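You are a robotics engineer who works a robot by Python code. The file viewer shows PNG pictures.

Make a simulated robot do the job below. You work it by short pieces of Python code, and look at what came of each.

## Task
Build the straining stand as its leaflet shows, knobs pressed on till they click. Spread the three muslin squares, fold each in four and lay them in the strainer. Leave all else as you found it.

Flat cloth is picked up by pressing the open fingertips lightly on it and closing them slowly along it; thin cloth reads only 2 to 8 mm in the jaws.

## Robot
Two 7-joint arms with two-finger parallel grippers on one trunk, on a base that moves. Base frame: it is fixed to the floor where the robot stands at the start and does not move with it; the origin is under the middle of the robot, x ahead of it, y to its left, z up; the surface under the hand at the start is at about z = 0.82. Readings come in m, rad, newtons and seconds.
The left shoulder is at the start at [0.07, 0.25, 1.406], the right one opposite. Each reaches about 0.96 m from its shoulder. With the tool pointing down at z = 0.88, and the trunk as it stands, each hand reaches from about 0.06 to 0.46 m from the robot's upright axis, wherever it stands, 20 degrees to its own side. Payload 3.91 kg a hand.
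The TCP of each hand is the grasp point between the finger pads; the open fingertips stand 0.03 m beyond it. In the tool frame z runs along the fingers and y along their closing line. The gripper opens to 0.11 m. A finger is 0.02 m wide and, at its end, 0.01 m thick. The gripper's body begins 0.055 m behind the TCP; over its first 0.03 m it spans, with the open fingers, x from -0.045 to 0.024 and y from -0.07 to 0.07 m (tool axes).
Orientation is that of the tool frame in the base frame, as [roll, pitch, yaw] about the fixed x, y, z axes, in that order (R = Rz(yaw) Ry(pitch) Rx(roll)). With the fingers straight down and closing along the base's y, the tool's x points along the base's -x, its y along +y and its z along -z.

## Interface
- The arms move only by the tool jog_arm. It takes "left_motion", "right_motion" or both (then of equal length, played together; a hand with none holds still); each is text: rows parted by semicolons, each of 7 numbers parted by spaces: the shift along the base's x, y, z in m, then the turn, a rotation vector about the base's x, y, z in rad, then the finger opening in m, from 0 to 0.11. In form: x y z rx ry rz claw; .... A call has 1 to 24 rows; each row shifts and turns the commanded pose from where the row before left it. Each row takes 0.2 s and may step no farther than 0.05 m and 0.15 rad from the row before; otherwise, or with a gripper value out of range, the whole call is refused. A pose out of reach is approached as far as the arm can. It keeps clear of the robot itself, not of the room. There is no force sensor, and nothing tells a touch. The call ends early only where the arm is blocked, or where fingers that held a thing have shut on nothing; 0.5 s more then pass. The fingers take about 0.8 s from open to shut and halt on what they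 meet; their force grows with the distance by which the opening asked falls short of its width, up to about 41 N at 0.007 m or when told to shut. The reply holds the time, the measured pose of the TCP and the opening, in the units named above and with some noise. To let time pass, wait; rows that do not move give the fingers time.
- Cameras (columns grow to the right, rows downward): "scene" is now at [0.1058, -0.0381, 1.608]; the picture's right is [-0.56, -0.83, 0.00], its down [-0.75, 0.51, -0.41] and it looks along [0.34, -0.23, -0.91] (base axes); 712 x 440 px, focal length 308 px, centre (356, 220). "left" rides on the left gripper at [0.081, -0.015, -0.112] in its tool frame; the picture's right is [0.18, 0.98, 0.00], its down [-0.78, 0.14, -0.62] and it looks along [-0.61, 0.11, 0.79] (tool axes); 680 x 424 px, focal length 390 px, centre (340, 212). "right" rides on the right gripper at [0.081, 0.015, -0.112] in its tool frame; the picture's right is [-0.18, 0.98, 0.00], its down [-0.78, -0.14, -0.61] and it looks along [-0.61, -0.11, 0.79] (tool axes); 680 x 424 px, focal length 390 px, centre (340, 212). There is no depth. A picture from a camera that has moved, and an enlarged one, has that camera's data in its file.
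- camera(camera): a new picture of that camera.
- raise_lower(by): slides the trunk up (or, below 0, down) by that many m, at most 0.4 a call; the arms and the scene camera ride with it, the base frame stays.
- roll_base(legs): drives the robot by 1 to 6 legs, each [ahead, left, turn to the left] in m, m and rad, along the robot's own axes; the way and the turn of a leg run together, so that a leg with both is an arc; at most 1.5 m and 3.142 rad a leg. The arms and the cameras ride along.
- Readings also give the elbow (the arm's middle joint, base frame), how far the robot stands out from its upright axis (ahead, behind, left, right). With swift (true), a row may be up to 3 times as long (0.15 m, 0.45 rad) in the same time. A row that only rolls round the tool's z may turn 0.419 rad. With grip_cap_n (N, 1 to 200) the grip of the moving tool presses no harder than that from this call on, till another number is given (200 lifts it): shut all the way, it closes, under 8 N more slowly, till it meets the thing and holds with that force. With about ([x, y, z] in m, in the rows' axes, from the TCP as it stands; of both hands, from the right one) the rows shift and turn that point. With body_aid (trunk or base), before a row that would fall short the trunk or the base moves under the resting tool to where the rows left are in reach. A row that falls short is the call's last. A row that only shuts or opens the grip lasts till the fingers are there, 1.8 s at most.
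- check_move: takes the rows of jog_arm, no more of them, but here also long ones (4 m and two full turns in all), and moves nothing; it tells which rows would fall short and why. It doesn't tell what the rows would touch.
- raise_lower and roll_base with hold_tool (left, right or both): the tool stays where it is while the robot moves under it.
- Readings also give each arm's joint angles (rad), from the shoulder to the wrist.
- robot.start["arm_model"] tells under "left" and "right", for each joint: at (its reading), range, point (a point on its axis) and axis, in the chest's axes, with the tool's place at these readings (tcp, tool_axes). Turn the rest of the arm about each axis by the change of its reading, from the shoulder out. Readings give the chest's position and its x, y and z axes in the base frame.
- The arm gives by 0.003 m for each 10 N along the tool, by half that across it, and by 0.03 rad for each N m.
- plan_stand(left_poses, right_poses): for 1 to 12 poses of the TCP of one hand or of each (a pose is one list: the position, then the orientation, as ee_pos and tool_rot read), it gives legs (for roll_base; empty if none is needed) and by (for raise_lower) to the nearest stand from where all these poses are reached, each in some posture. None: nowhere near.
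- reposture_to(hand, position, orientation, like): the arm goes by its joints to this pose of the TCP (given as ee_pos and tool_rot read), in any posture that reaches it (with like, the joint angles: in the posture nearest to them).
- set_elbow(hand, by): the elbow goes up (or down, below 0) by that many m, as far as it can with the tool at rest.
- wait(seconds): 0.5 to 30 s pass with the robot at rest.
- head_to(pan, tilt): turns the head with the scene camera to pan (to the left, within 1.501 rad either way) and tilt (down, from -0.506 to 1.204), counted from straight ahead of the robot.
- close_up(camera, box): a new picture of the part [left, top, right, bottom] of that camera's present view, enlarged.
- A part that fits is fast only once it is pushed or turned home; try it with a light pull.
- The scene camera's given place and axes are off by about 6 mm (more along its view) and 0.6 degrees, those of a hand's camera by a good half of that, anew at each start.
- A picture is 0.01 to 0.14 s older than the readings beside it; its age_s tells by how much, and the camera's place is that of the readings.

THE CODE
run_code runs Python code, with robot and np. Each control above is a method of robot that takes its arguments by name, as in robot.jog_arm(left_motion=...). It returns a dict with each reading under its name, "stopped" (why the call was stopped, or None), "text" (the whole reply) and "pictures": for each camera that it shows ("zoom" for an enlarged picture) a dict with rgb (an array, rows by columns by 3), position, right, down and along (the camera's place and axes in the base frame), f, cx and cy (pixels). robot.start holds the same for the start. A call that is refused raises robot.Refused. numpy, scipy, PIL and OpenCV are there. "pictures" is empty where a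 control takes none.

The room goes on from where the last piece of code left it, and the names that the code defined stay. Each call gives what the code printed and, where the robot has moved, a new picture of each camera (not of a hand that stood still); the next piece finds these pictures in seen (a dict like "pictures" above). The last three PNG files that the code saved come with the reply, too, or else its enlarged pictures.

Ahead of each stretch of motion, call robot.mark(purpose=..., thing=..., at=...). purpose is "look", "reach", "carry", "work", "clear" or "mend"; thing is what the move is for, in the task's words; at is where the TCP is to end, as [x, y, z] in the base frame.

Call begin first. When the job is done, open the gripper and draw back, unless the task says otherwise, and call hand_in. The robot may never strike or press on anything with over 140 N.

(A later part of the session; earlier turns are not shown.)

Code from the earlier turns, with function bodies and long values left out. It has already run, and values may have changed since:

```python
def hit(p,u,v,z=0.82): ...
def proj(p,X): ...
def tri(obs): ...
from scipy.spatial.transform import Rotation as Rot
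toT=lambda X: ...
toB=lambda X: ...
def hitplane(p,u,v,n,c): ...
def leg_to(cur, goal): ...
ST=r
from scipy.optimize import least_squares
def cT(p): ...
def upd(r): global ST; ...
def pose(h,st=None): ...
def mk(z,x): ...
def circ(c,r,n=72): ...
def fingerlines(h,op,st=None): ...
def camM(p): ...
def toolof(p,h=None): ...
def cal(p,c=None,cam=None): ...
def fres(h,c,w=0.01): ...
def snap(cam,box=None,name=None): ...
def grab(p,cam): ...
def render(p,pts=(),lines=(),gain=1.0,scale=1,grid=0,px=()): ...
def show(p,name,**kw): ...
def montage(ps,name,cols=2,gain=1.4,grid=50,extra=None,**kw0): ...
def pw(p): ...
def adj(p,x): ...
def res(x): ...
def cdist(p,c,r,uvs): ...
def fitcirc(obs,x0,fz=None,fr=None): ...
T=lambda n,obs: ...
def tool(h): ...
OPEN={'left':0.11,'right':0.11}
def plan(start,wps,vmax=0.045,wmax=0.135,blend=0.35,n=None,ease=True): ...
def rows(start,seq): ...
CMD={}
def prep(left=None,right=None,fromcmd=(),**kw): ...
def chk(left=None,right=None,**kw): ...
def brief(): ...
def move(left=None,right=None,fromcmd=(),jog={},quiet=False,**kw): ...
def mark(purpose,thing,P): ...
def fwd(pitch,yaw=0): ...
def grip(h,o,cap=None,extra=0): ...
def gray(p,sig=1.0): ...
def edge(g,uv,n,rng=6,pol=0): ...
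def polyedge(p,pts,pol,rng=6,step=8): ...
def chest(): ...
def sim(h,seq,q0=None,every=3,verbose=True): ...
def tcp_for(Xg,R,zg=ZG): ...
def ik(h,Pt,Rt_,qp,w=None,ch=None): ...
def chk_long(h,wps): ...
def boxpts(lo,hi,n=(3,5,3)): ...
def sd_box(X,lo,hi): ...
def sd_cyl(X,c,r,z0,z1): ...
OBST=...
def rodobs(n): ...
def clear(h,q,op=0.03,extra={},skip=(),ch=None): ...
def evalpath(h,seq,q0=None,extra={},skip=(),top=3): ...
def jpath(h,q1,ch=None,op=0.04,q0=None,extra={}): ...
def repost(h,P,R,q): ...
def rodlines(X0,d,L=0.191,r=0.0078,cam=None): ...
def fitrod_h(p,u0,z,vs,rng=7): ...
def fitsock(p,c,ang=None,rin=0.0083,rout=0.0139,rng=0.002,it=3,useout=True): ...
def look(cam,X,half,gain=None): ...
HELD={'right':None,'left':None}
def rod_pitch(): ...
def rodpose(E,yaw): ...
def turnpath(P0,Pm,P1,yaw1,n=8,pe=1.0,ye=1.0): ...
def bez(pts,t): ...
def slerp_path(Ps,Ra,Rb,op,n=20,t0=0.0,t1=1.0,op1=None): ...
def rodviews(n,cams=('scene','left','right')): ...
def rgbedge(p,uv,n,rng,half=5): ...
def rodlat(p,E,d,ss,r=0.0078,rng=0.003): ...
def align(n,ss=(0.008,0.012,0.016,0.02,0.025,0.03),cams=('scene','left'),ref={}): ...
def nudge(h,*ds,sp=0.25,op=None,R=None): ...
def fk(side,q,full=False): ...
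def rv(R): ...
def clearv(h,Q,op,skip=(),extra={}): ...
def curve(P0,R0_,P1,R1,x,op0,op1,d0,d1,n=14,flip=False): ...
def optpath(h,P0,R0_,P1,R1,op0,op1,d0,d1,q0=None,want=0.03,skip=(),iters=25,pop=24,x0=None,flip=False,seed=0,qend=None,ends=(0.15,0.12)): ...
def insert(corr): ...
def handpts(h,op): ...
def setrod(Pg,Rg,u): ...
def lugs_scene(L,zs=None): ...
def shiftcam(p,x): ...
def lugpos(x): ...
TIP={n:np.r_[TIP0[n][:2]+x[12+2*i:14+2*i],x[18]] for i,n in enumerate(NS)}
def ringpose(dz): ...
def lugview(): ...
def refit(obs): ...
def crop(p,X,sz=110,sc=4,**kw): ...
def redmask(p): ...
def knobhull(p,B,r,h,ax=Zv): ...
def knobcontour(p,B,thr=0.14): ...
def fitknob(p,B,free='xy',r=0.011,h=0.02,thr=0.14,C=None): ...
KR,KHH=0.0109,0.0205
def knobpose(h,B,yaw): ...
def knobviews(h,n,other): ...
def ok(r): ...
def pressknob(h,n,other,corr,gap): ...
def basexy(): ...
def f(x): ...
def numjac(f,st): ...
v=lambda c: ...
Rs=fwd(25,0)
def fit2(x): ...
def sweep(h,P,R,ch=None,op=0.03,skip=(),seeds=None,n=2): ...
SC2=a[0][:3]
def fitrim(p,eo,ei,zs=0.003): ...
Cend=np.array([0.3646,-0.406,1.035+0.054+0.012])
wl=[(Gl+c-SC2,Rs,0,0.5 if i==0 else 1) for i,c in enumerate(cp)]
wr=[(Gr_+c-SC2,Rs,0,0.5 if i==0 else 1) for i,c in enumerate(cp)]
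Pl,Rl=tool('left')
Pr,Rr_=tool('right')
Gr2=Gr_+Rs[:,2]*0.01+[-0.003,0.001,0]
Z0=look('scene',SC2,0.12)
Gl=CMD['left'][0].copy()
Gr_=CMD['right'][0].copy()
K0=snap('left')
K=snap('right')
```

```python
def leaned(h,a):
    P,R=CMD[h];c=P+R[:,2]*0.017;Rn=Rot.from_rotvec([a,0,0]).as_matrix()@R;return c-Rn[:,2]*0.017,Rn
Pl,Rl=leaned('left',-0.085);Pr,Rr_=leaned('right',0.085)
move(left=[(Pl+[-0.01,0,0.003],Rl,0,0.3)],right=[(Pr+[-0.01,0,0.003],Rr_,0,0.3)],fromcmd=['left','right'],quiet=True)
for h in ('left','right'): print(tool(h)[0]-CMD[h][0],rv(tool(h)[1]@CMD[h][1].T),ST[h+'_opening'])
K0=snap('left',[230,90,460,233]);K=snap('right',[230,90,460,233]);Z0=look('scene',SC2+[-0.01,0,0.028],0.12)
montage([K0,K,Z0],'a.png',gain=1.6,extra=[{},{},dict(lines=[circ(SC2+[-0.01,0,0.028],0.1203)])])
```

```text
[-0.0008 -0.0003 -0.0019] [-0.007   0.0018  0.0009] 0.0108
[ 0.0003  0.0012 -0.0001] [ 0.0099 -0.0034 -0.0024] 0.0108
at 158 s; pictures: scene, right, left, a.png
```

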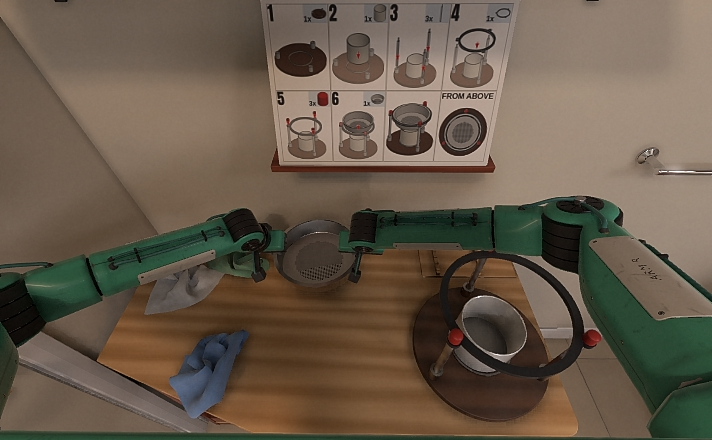

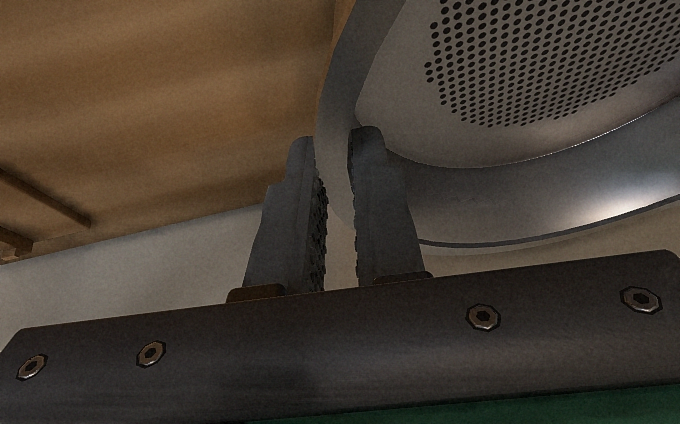

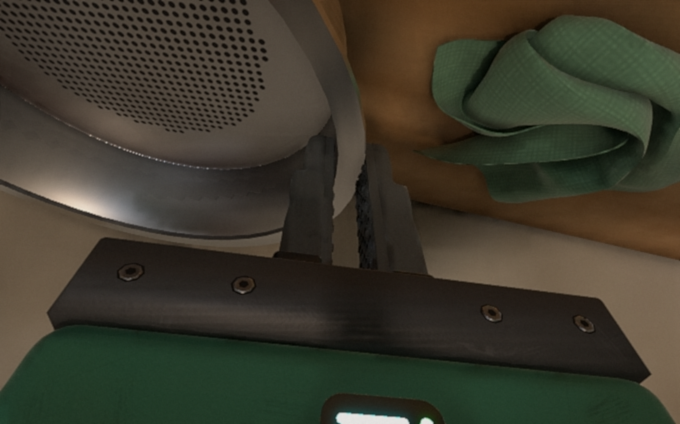

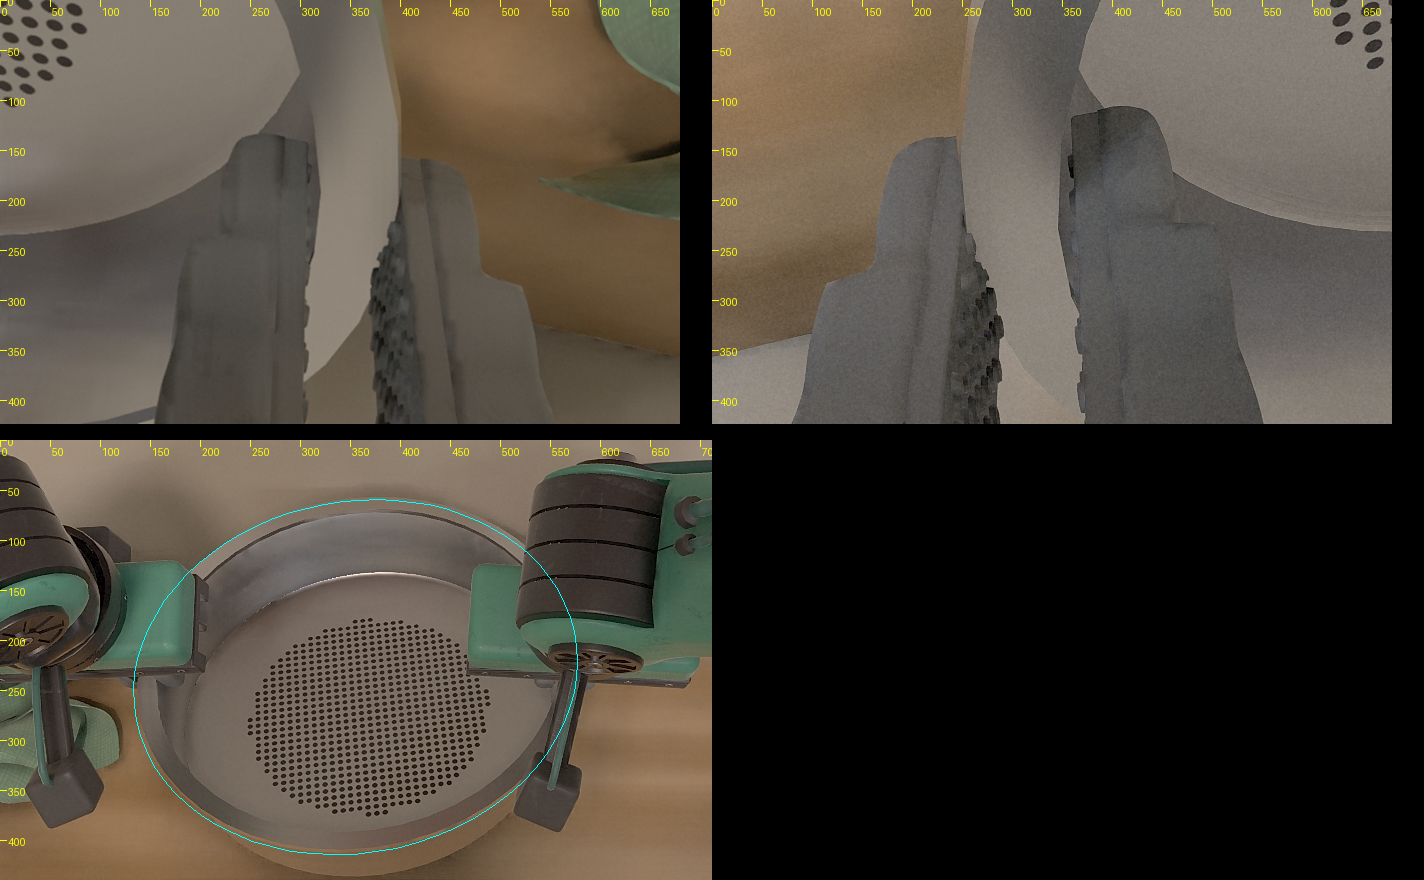

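```python
C0=SC2+[-0.009,0,0.028]
Pl,Rl=CMD['left'];Pr,Rr_=CMD['right']
cp=[bez([C0,SC2+[-0.14,0.0,0.06],SC2+[-0.17,0.03,0.32],SC2+[-0.12,-0.22,0.29],Cend+[0.015,-0.005,0.06],Cend],t) for t in np.linspace(0,1,25)[1:]]
wl=[(Pl+c-C0,Rl,0) for c in cp];wr=[(Pr+c-C0,Rr_,0) for c in cp]
HELD['right']=(np.r_[circ(C0,0.121,24),circ(C0-[0,0,0.054],0.108,24)]-Pr)@Rr_
qr=evalpath('right',plan((Pr,Rr_,0.012),wr,vmax=0.032),top=8,skip=('table',));HELD['right']=None
ql=evalpath('left',plan((Pl,Rl,0.012),wl,vmax=0.032),top=5,skip=('table',))
if ok(chk(left=wl,right=wr,vmax=0.032,fromcmd=['left','right'])):
    move(left=wl,right=wr,vmax=0.032,fromcmd=['left','right'])
    for h in ('left','right'): print(tool(h)[0]-CMD[h][0],rv(tool(h)[1]@CMD[h][1].T),ST[h+'_opening'])
    Z0=look('scene',Cend-[0,0,0.03],0.15)
    show(Z0,'a.png',gain=1.5,scale=2,grid=50,lines=[circ(Cend,0.1203),circ([0.3646,-0.406,1.035],0.1288)])
```

```text
rows 21 err 0.000 jmargin [1.36 0.69 0.74 0.11 1.68 0.62 1.31] qend [ 1.53  1.68 -1.78  2.39  1.12 -1.03  0.85] elb [-0.01 -0.77  1.35] [(('held', 'r1'), 0.01), (('held', 'ring'), 0.012), (('held', 'r3'), 0.015), (('held', 'r2'), 0.015), (('held', 'ledge'), 0.037), (('held', 'wall'), 0.039), (('fing', 'ring'), 0.042), (('fore', 'ring'), 0.066)]
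   rows 21 err 0.000 jmargin [1.68 0.3  1.07 0.26 1.92 0.15 1.15] qend [ 1.22 -0.1  -1.5   1.89  0.82 -1.84  1.85] elb [0.39 0.07 1.22] [(('upper', 'lwall'), 0.043), (('fing', 'ring'), 0.046), (('fing', 'r2'), 0.054), (('fore', 'lwall'), 0.057), (('upper', 'handle'), 0.076)]
21 rows: every row is in reach
21 rows, t 162.8
left [ 0.3542 -0.2896  1.1164] z [ 0.419  -0.0876 -0.9038] x [-0.908  -0.0421 -0.4168] open 0.0108 q [1.314, -0.082, -1.56, 1.899, 0.894, -1.752, 1.923] elb [0.3952 0.0758 1.2538]
right [ 0.357  -0.5233  1.1132] z [ 0.4247  0.0971 -0.9001] x [-0.9053  0.044  -0.4224] open 0.0108 q [1.485, 1.674, -1.733, 2.403, 1.131, -1.016, 0.862] elb [-0.009  -0.7721  1.3531]
[ 0.0012 -0.0029 -0.0009] [-0.0123  0.0041  0.0011] 0.0108
[0.     0.0016 0.    ] [ 0.0218 -0.0024  0.0012] 0.0108
at 163 s; pictures: scene, right, left, a.png
```

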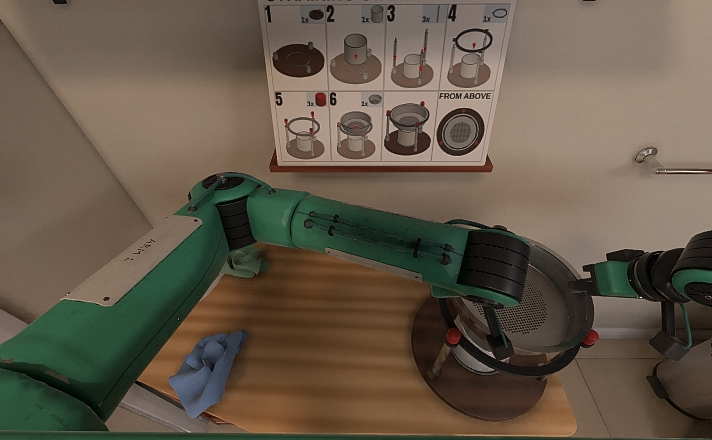

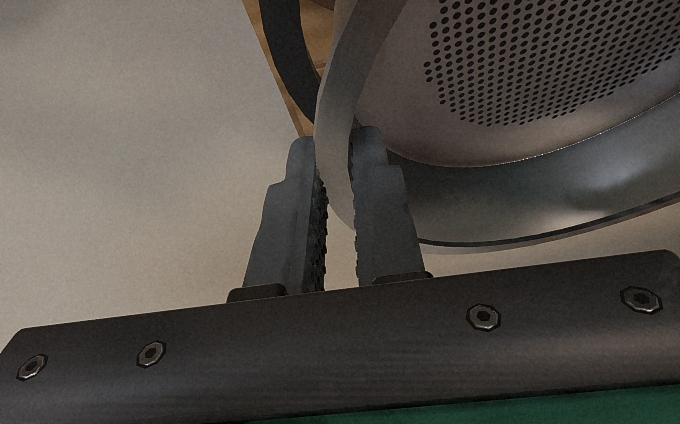

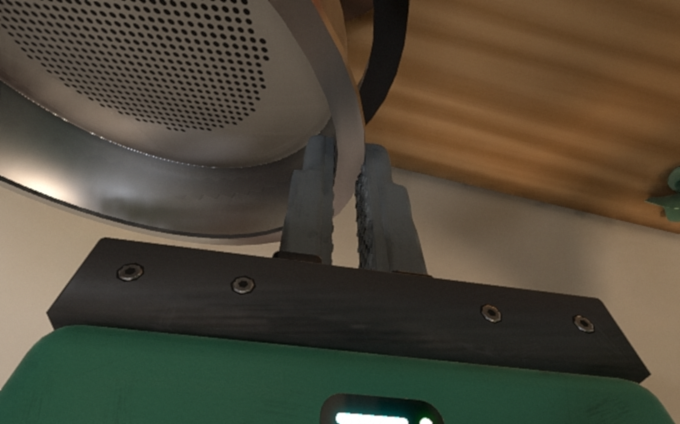

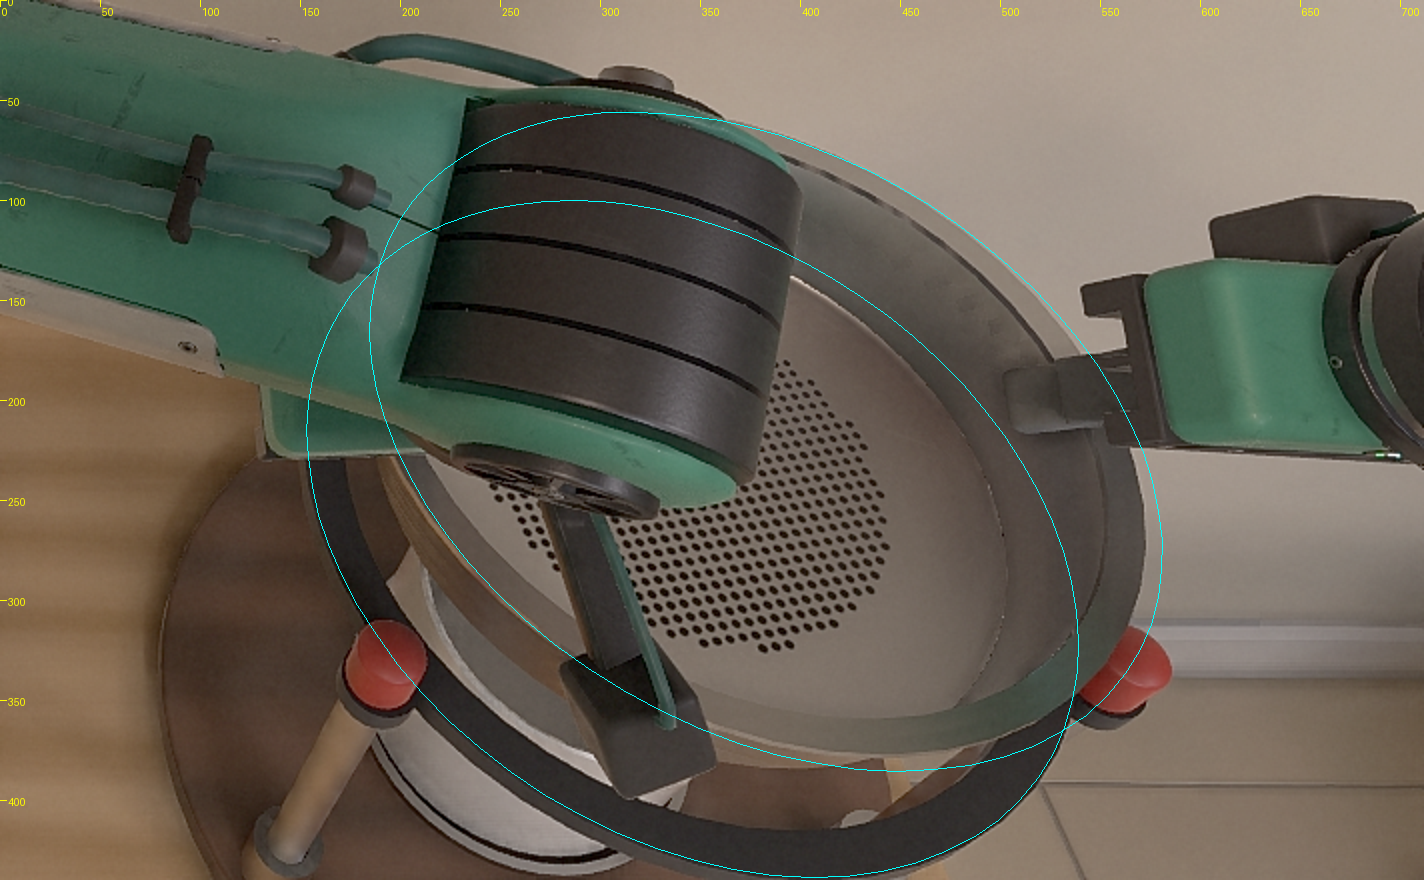

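```python
e1=polyedge(Z0,[(385,67),(440,90),(490,124),(535,170)],0,3,8)+polyedge(Z0,[(567,232),(572,275),(560,320),(510,362),(440,377),(370,367)],0,3,8)
e2=polyedge(Z0,[(397,139),(450,175),(490,235),(502,290),(487,348)],0,3,8)
e3=polyedge(Z0,[(152,240),(163,290),(172,310)],0,3,8)+polyedge(Z0,[(212,358),(270,402),(340,430)],0,3,8)+polyedge(Z0,[(450,434),(505,405),(532,365)],0,3,8)
e4=polyedge(Z0,[(173,235),(180,272),(197,305)],0,3,8)+polyedge(Z0,[(220,334),(270,375),(340,405),(410,415)],0,3,8)
def tcirc(c,r,t,n=720): return np.array(c)+circ([0,0,0],r,n)@Rot.from_rotvec([t[0],t[1],0]).as_matrix().T
def pd(p,C3,uvs):
    C=proj(p,C3);out=[]
    for uv in uvs:
        i=np.linalg.norm(C[:-1]-uv,axis=1).argmin();t=C[(i+1)%720]-C[(i-1)%720];t/=np.linalg.norm(t);out.append(t[0]*(uv[1]-C[i][1])-t[1]*(uv[0]-C[i][0]))
    return np.array(out)
f=lambda x:np.r_[pd(Z0,tcirc(x[:3],0.1203,x[3:5]),e1),pd(Z0,tcirc(x[:3]+Rot.from_rotvec([x[3],x[4],0]).apply([0,0,-0.0515]),0.1046,x[3:5]),e2),x[3:5]/0.03,(x[2]-1.095)/0.005]
o=least_squares(f,np.r_[Cend,0,0],x_scale=0.001,diff_step=None,loss='soft_l1');print(o.x,np.abs(o.fun).mean());xs=o.x
f=lambda x:np.r_[pd(Z0,tcirc([*x,1.035],0.1288,[0,0]),e3),pd(Z0,tcirc([*x,1.035],0.1144,[0,0]),e4)]
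o=least_squares(f,Cend[:2],x_scale=0.001,loss='soft_l1');print(o.x,np.abs(o.fun).mean())
print([fitknob(Z0,[*TIP[n][:2],1.035],'xy',r=KR,h=KHH)[0][0]-TIP[n] for n in ('left','right')])
show(Z0,'a.png',gain=1.5,scale=2,px=e1+e2+e3+e4,lines=[tcirc(xs[:3],0.1203,xs[3:5])])
```

```text
[ 0.3707 -0.4064  1.096  -0.0061 -0.0006] 0.4133550449134509
[ 0.3633 -0.4047] 1.8568844657096606
[array([-0.0018, -0.0001, -0.0139]), array([-0.0007,  0.0005, -0.0139])]
at 163 s; pictures: a.png
```

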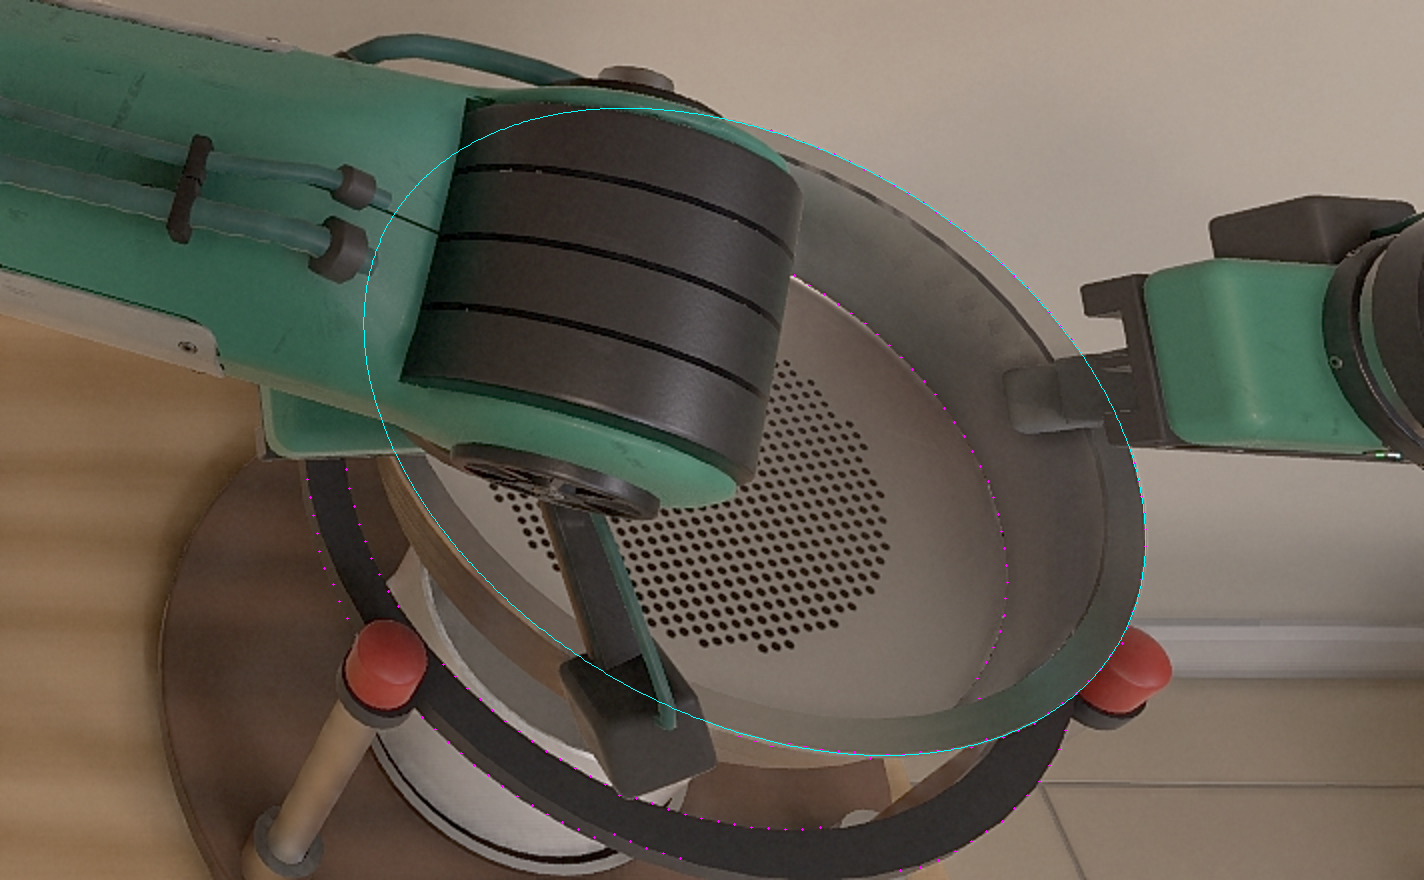

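```python
import inspect
print(brief())
print({h:(CMD[h][0].round(4),tool(h)[0].round(4)) for h in ['left','right']})
print(OBST.keys())
```

```text
left [ 0.3542 -0.2896  1.1164] z [ 0.419  -0.0876 -0.9038] x [-0.908  -0.0421 -0.4168] open 0.0108 q [1.314, -0.082, -1.56, 1.899, 0.894, -1.752, 1.923] elb [0.3952 0.0758 1.2538]
right [ 0.357  -0.5233  1.1132] z [ 0.4247  0.0971 -0.9001] x [-0.9053  0.044  -0.4224] open 0.0108 q [1.485, 1.674, -1.733, 2.403, 1.131, -1.016, 0.862] elb [-0.009  -0.7721  1.3531]
None
{'left': (array([ 0.353 , -0.2867,  1.1173]), array([ 0.3542, -0.2896,  1.1164])), 'right': (array([ 0.357 , -0.5249,  1.1132]), array([ 0.357 , -0.5233,  1.1132]))}
dict_keys(['table', 'wall', 'lwall', 'handle', 'ledge', 'leaflet', 'shelf', 'rail', 'plate', 'jar', 'rack', 'sfar', 'sleft', 'sright', 'r1', 'r2', 'r3', 'ring'])
at 163 s; pictures: none, as the robot has not moved
```

```python
mark('carry','strainer',[0.348,-0.405,1.07])
d1=np.array([-0.0072,0.0012,-0.002]);d2=d1+[0,0,-0.026]
W={h:[(CMD[h][0]+d1,CMD[h][1],0.0,0.2),(CMD[h][0]+d2,CMD[h][1],0.0,0.25)] for h in ['left','right']}
move(**W,fromcmd=['left','right'])
print({h:((tool(h)[0]-CMD[h][0])*1000).round(1) for h in W})
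p=look('scene',[0.364,-0.405,1.05],0.17)
pl=snap('left');pr=snap('right')
show(p,'a.png',gain=1.3,scale=1.5,lines=[circ([0.3633,-0.405,1.068],0.1203)] if False else [])
montage([pl,pr],'b.png')
```

```text
5 rows, t 164.1
left [ 0.3463 -0.2891  1.089 ] z [ 0.4191 -0.0866 -0.9038] x [-0.908  -0.0394 -0.4172] open 0.0108 q [1.274, -0.08, -1.607, 1.899, 0.845, -1.73, 1.939] elb [0.3903 0.0765 1.2381]
right [ 0.3489 -0.5229  1.0852] z [ 0.4255  0.0986 -0.8995] x [-0.9049  0.0477 -0.4229] open 0.0108 q [1.426, 1.67, -1.782, 2.402, 1.033, -0.946, 0.909] elb [-0.0075 -0.7726  1.3538]
{'left': array([ 0.4, -3.6, -0.4]), 'right': array([-0.9,  0.8, -0. ])}
at 164 s; pictures: scene, right, left, a.png, b.png
```

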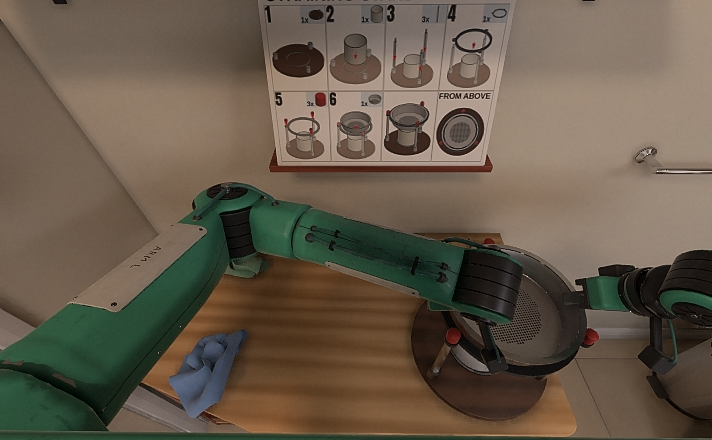

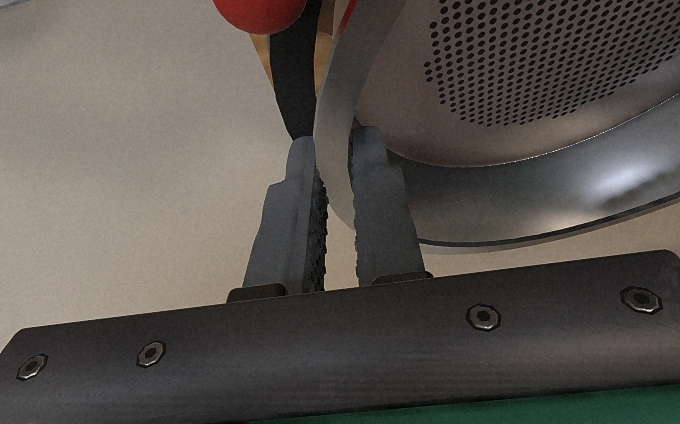

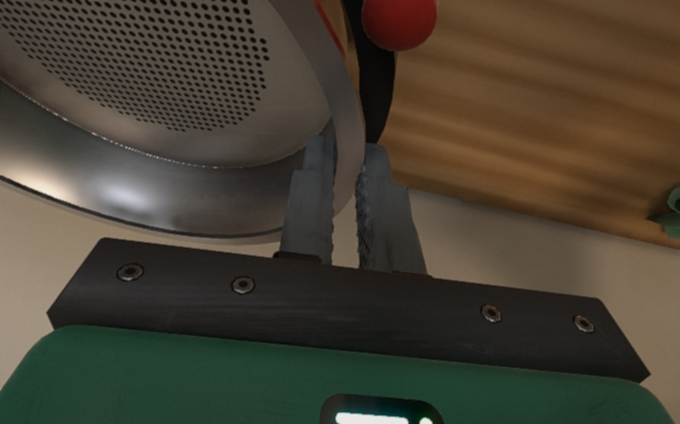

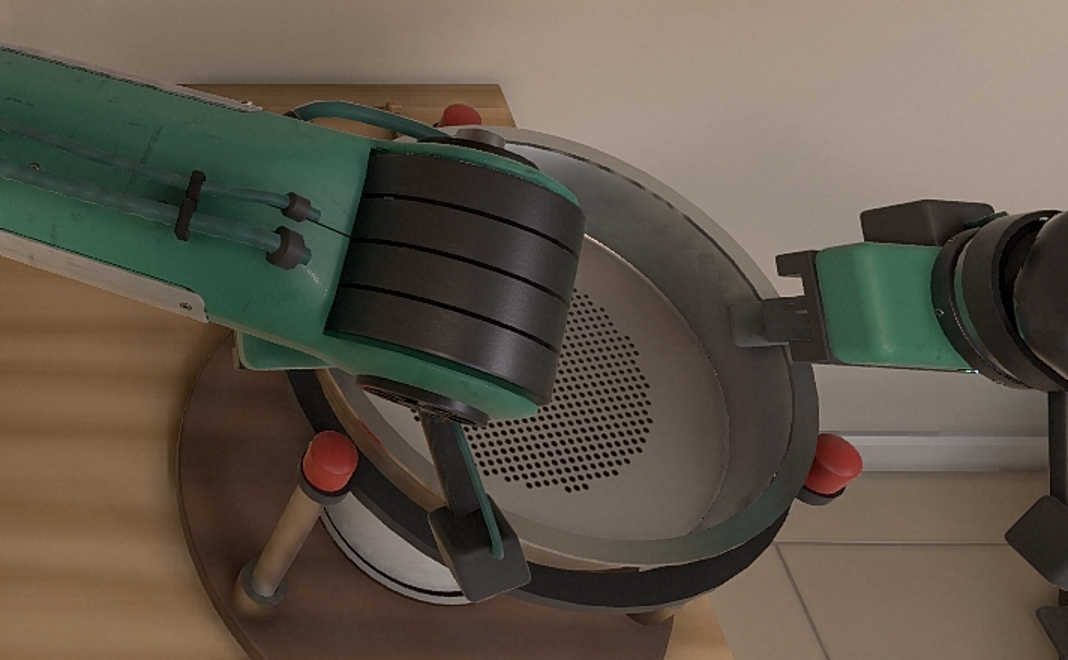

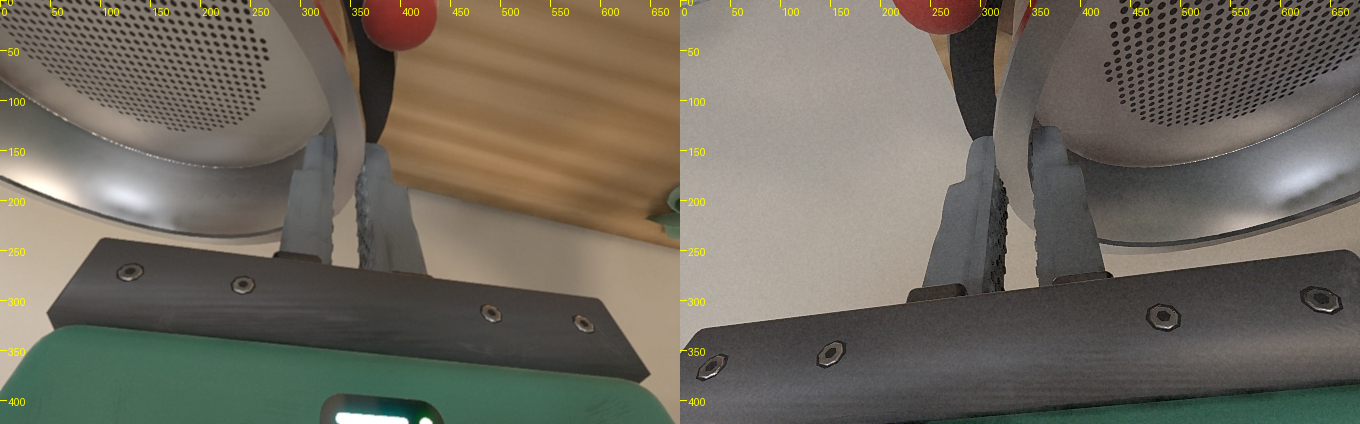

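```python
mark('carry','strainer',[0.348,-0.405,1.069])
W={'left':[(CMD['left'][0]+[0,0,-0.018],CMD['left'][1],0.0,0.15)],'right':[(CMD['right'][0]+[0,0,-0.017],CMD['right'][1],0.0,0.15)]}
move(**W,fromcmd=['left','right'])
print({h:(((tool(h)[0]-CMD[h][0])*1000).round(1),rv(tool(h)[1]@CMD[h][1].T).round(3)) for h in W})
p=look('scene',[0.364,-0.405,1.05],0.17)
pl=snap('left',[200,0,480,175]);pr=snap('right',[200,0,480,175])
show(p,'a.png',gain=1.3,scale=1.5)
montage([pl,pr],'b.png')
```

```text
4 rows, t 165.4
left [ 0.3463 -0.2891  1.0716] z [ 0.4216 -0.0937 -0.9019] x [-0.9068 -0.0441 -0.4193] open 0.0108 q [1.25, -0.075, -1.635, 1.89, 0.81, -1.702, 1.943] elb [0.3882 0.0788 1.2279]
right [ 0.3494 -0.5228  1.0705] z [ 0.4274  0.0896 -0.8996] x [-0.9041  0.0409 -0.4255] open 0.0108 q [1.396, 1.651, -1.803, 2.388, 0.974, -0.92, 0.939] elb [ 0.0002 -0.7718  1.3529]
{'left': (array([ 0.5, -3.6,  0.3]), array([-0.019,  0.001,  0.   ])), 'right': (array([-0.3,  0.9,  2.3]), array([ 0.014, -0.005,  0.001]))}
at 166 s; pictures: scene, right, left, a.png, b.png
```

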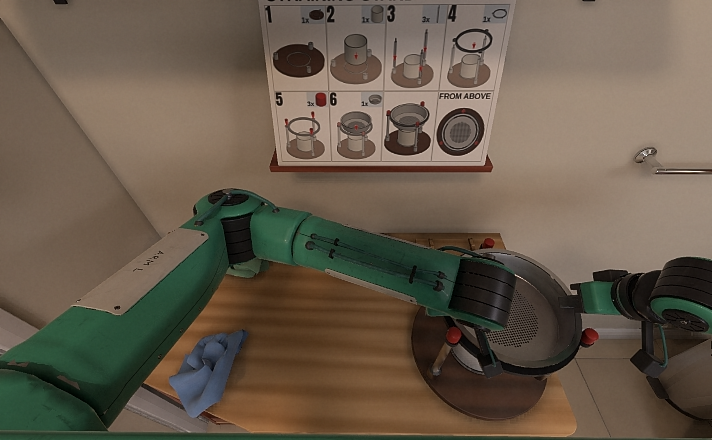

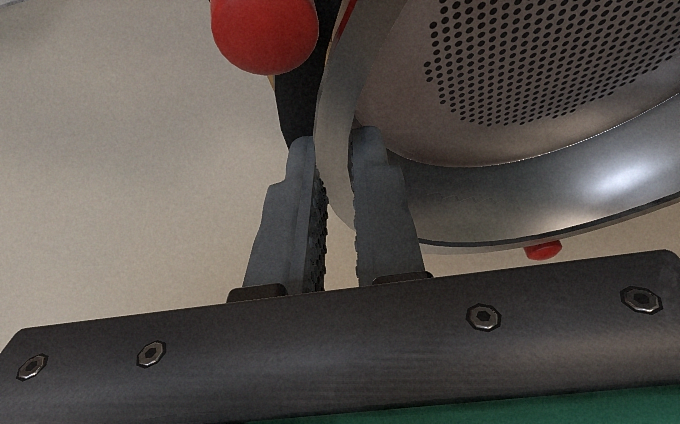

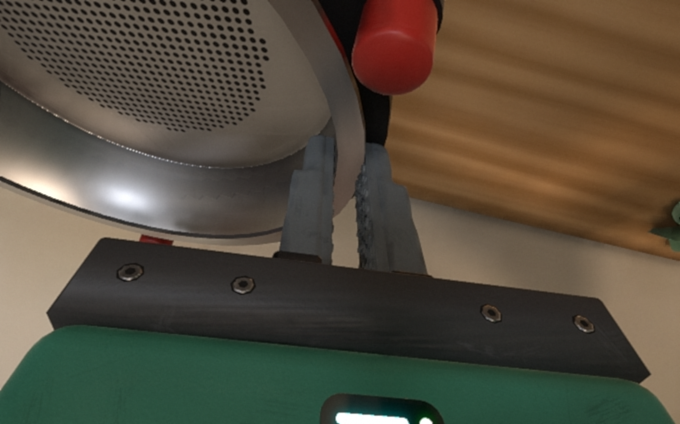

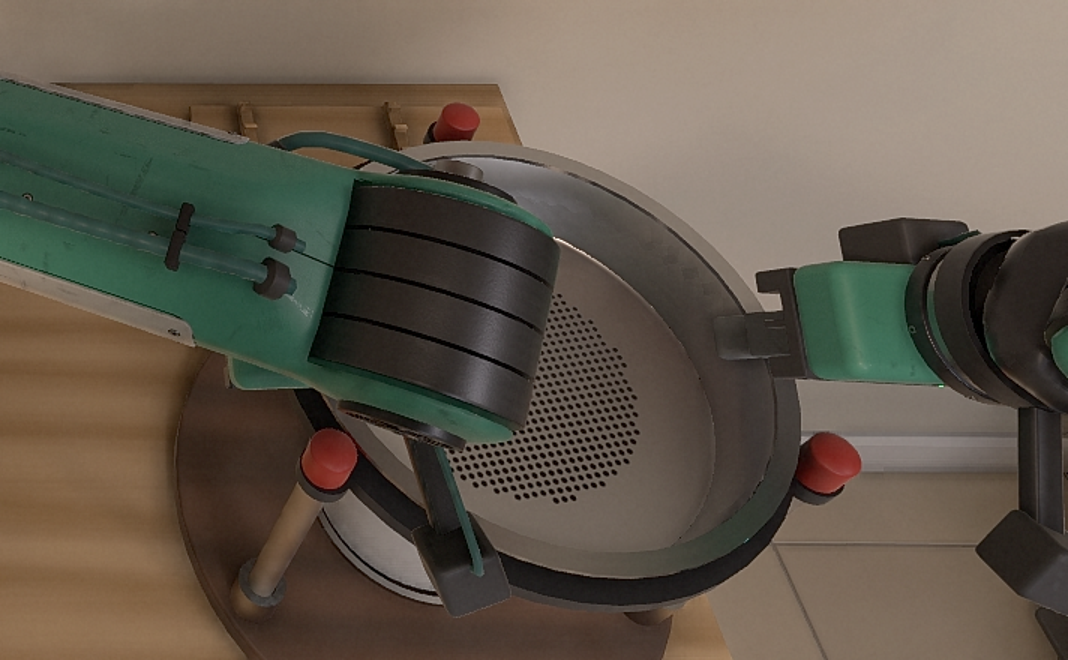

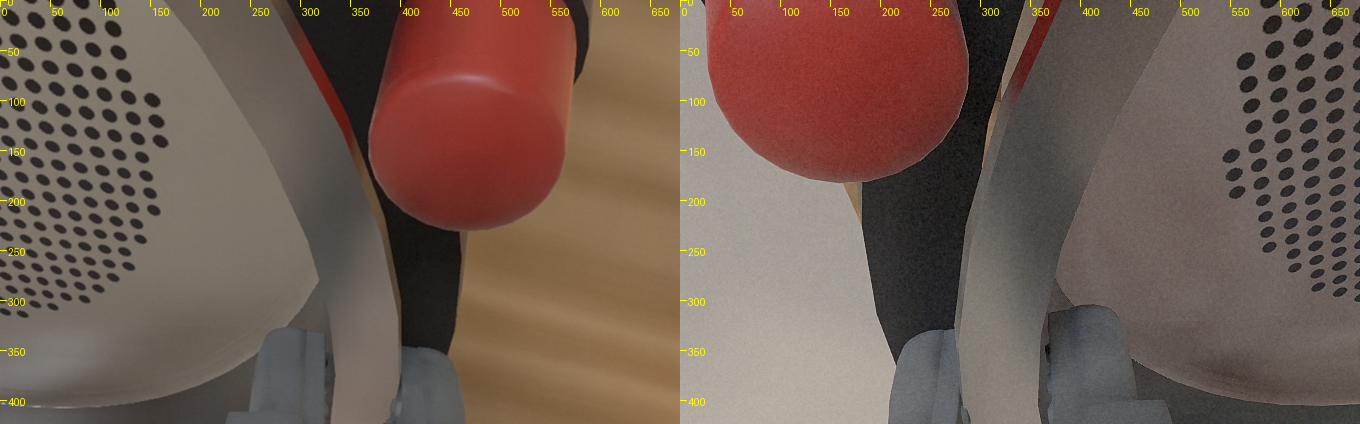

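```python
mark('clear','strainer',[0.348,-0.405,1.072])
r=upd(robot.jog_arm(left_motion='0 0 0.0005 0 0 0 0; 0 0 0 0 0 0 0.016; 0 0 0 0 0 0 0.028', right_motion='0 0 0.0025 0 0 0 0; 0 0 0 0 0 0 0.016; 0 0 0 0 0 0 0.028'))
OPEN['left']=OPEN['right']=0.028
for h in ['left','right']: CMD[h]=tool(h)
brief()
p=look('scene',[0.364,-0.405,1.05],0.17)
pl=snap('left',[200,0,480,175]);pr=snap('right',[200,0,480,175])
show(p,'a.png',gain=1.3,scale=1.5)
montage([pl,pr],'b.png')
```

```text
left [ 0.3464 -0.2858  1.0724] z [ 0.4192 -0.0735 -0.9049] x [-0.9079 -0.0349 -0.4177] open 0.0278 q [1.264, -0.077, -1.642, 1.887, 0.831, -1.71, 1.944] elb [0.3895 0.0785 1.234 ]
right [ 0.3499 -0.5252  1.0717] z [ 0.4263  0.076  -0.9014] x [-0.9046  0.0354 -0.4248] open 0.0276 q [1.396, 1.651, -1.798, 2.388, 0.969, -0.935, 0.937] elb [ 0.0002 -0.7718  1.3529]
at 167 s; pictures: scene, right, left, a.png, b.png
```

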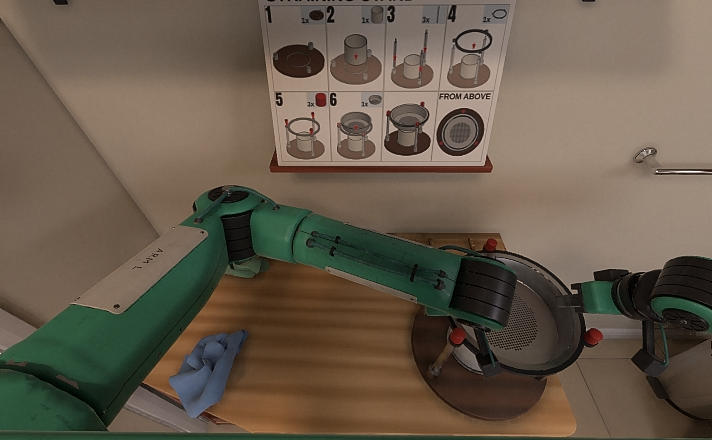

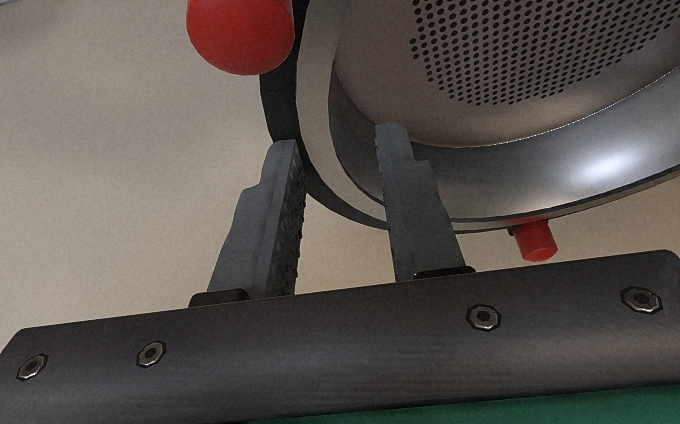

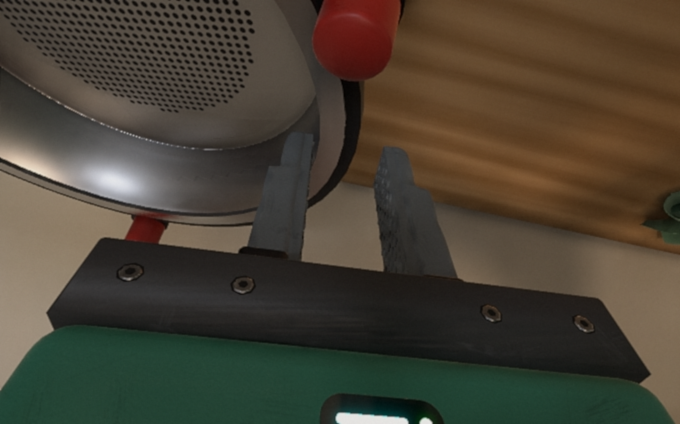

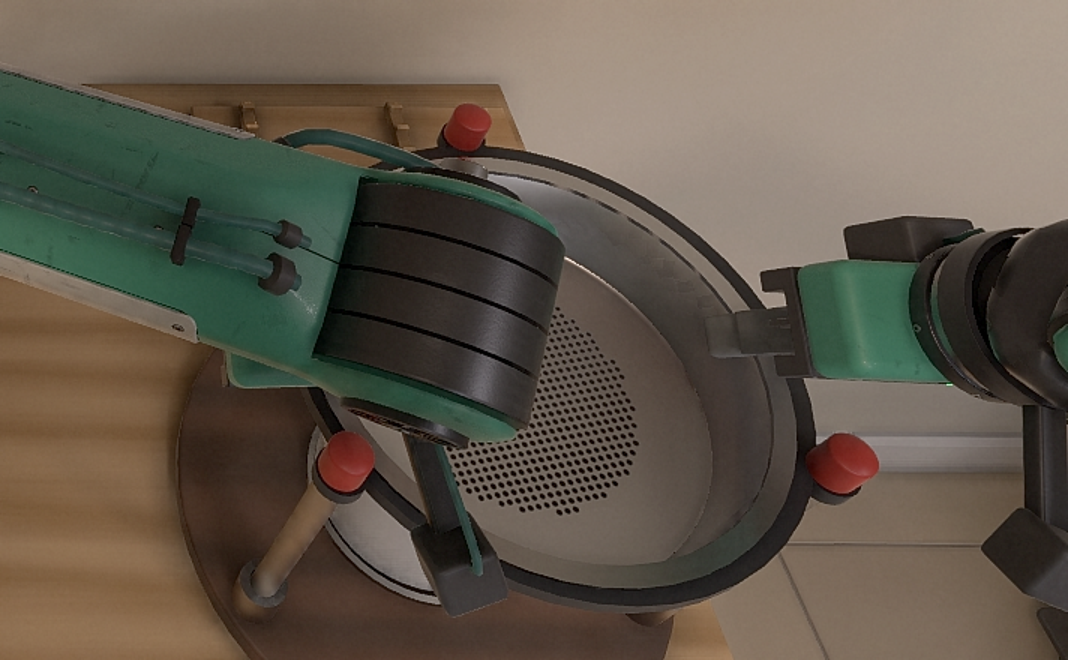

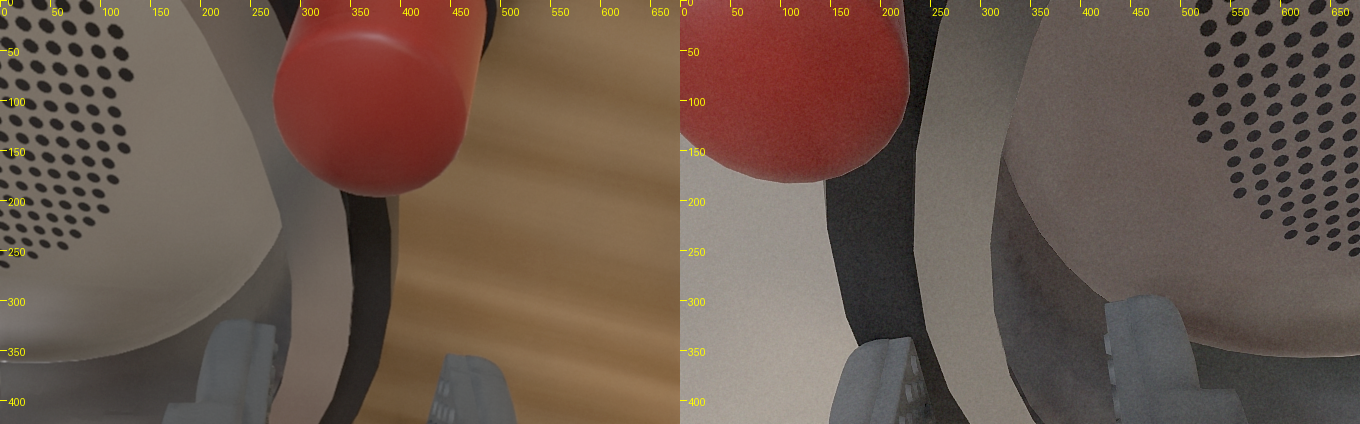

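```python
mark('clear','strainer',[0.345,-0.405,1.135])
W={h:[(tool(h)[0]+[0,0,0.012],tool(h)[1],0.028,0.25),(tool(h)[0]+[-0.003,0,0.065],tool(h)[1],0.028,0.8)] for h in ['left','right']}
move(**W)
p=look('scene',[0.364,-0.405,1.0],0.19)
show(p,'a.png',gain=1.3,scale=1.5)
```

```text
4 rows, t 169.3
left [ 0.3432 -0.2854  1.137 ] z [ 0.4189 -0.0738 -0.905 ] x [-0.908  -0.0354 -0.4174] open 0.0278 q [1.393, -0.093, -1.567, 1.93, 0.979, -1.756, 1.976] elb [0.4017 0.0723 1.2849]
right [ 0.3461 -0.524   1.1355] z [ 0.4253  0.0768 -0.9018] x [-0.905   0.0351 -0.4239] open 0.0276 q [1.56, 1.707, -1.733, 2.445, 1.173, -1.091, 0.845] elb [-0.0219 -0.7709  1.3521]
at 169 s; pictures: scene, right, left, a.png
```

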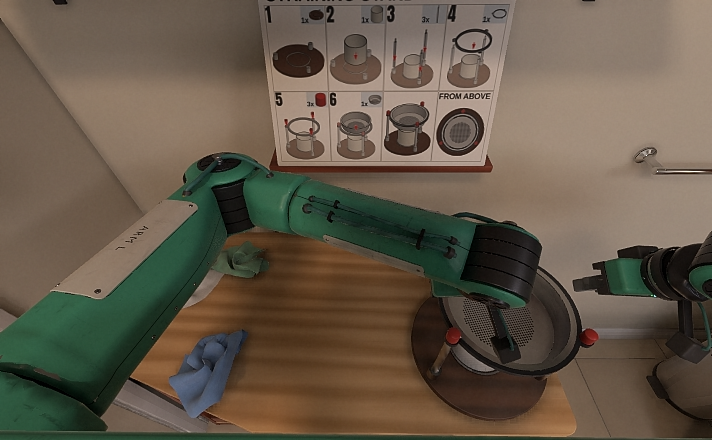

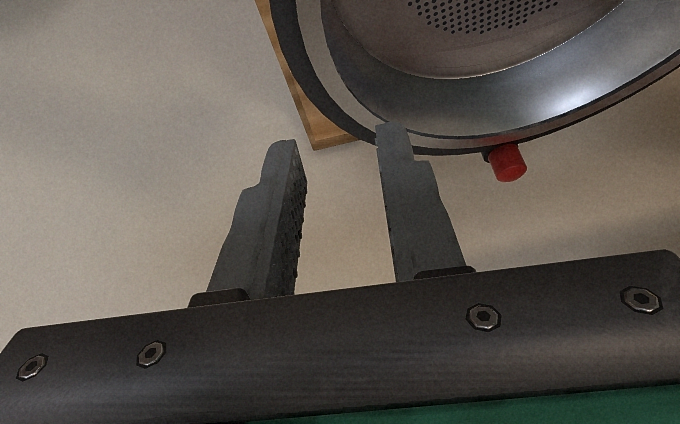

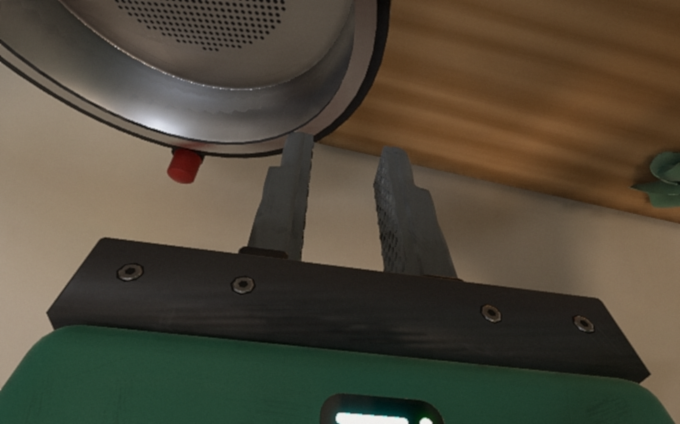

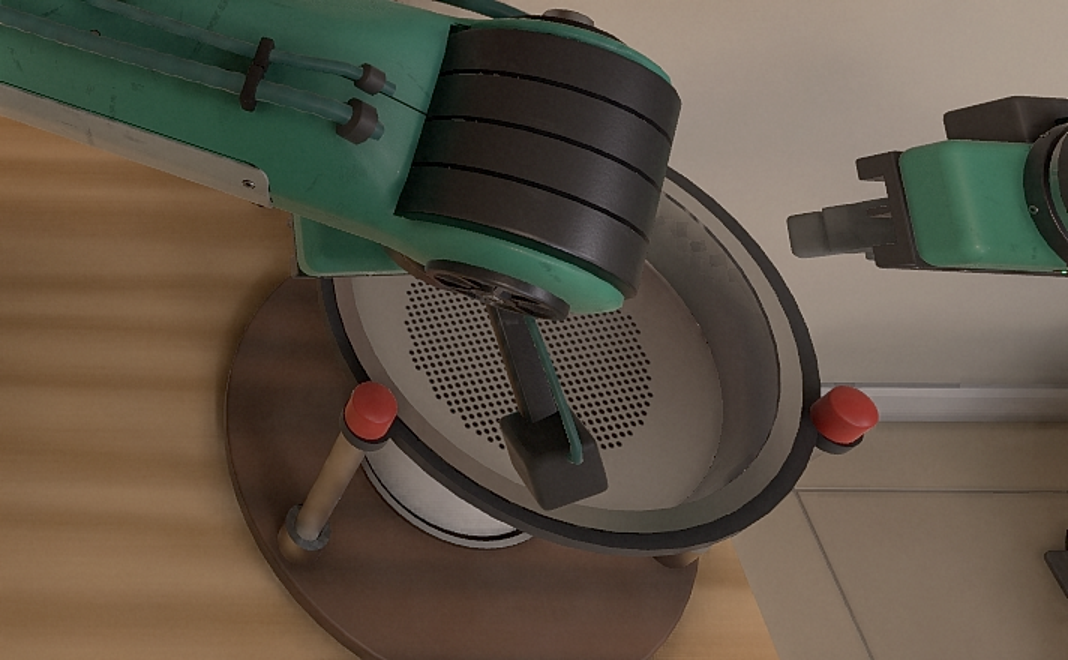

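```python
p=look('scene',[0.37,0.25,0.83],0.11)
show(p,'a.png',gain=1.6,scale=1.6,grid=50)
p2=look('scene',[0.58,0.29,0.83],0.13)
show(p2,'b.png',gain=1.6,scale=1.6,grid=50)
print(p['position'],p['f'])
print(ST.keys())
```

```text
[ 0.0749 -0.1228  1.5813] 1511.1
dict_keys(['stopped', 'text', 'time_s', 'left_ee_pos', 'left_tool_rot', 'left_opening', 'left_joint angles', 'left_elbow', 'right_ee_pos', 'right_tool_rot', 'right_opening', 'right_joint angles', 'right_elbow', "left joints allow a turn about the tool's z of", "right joints allow a turn about the tool's z of", 'trunk travel left (down, up)', 'robot x, y, heading', 'stands out', 'chest position', 'chest axes', 'head pan, tilt', 'pictures'])
at 169 s; pictures: a.png, b.png
```

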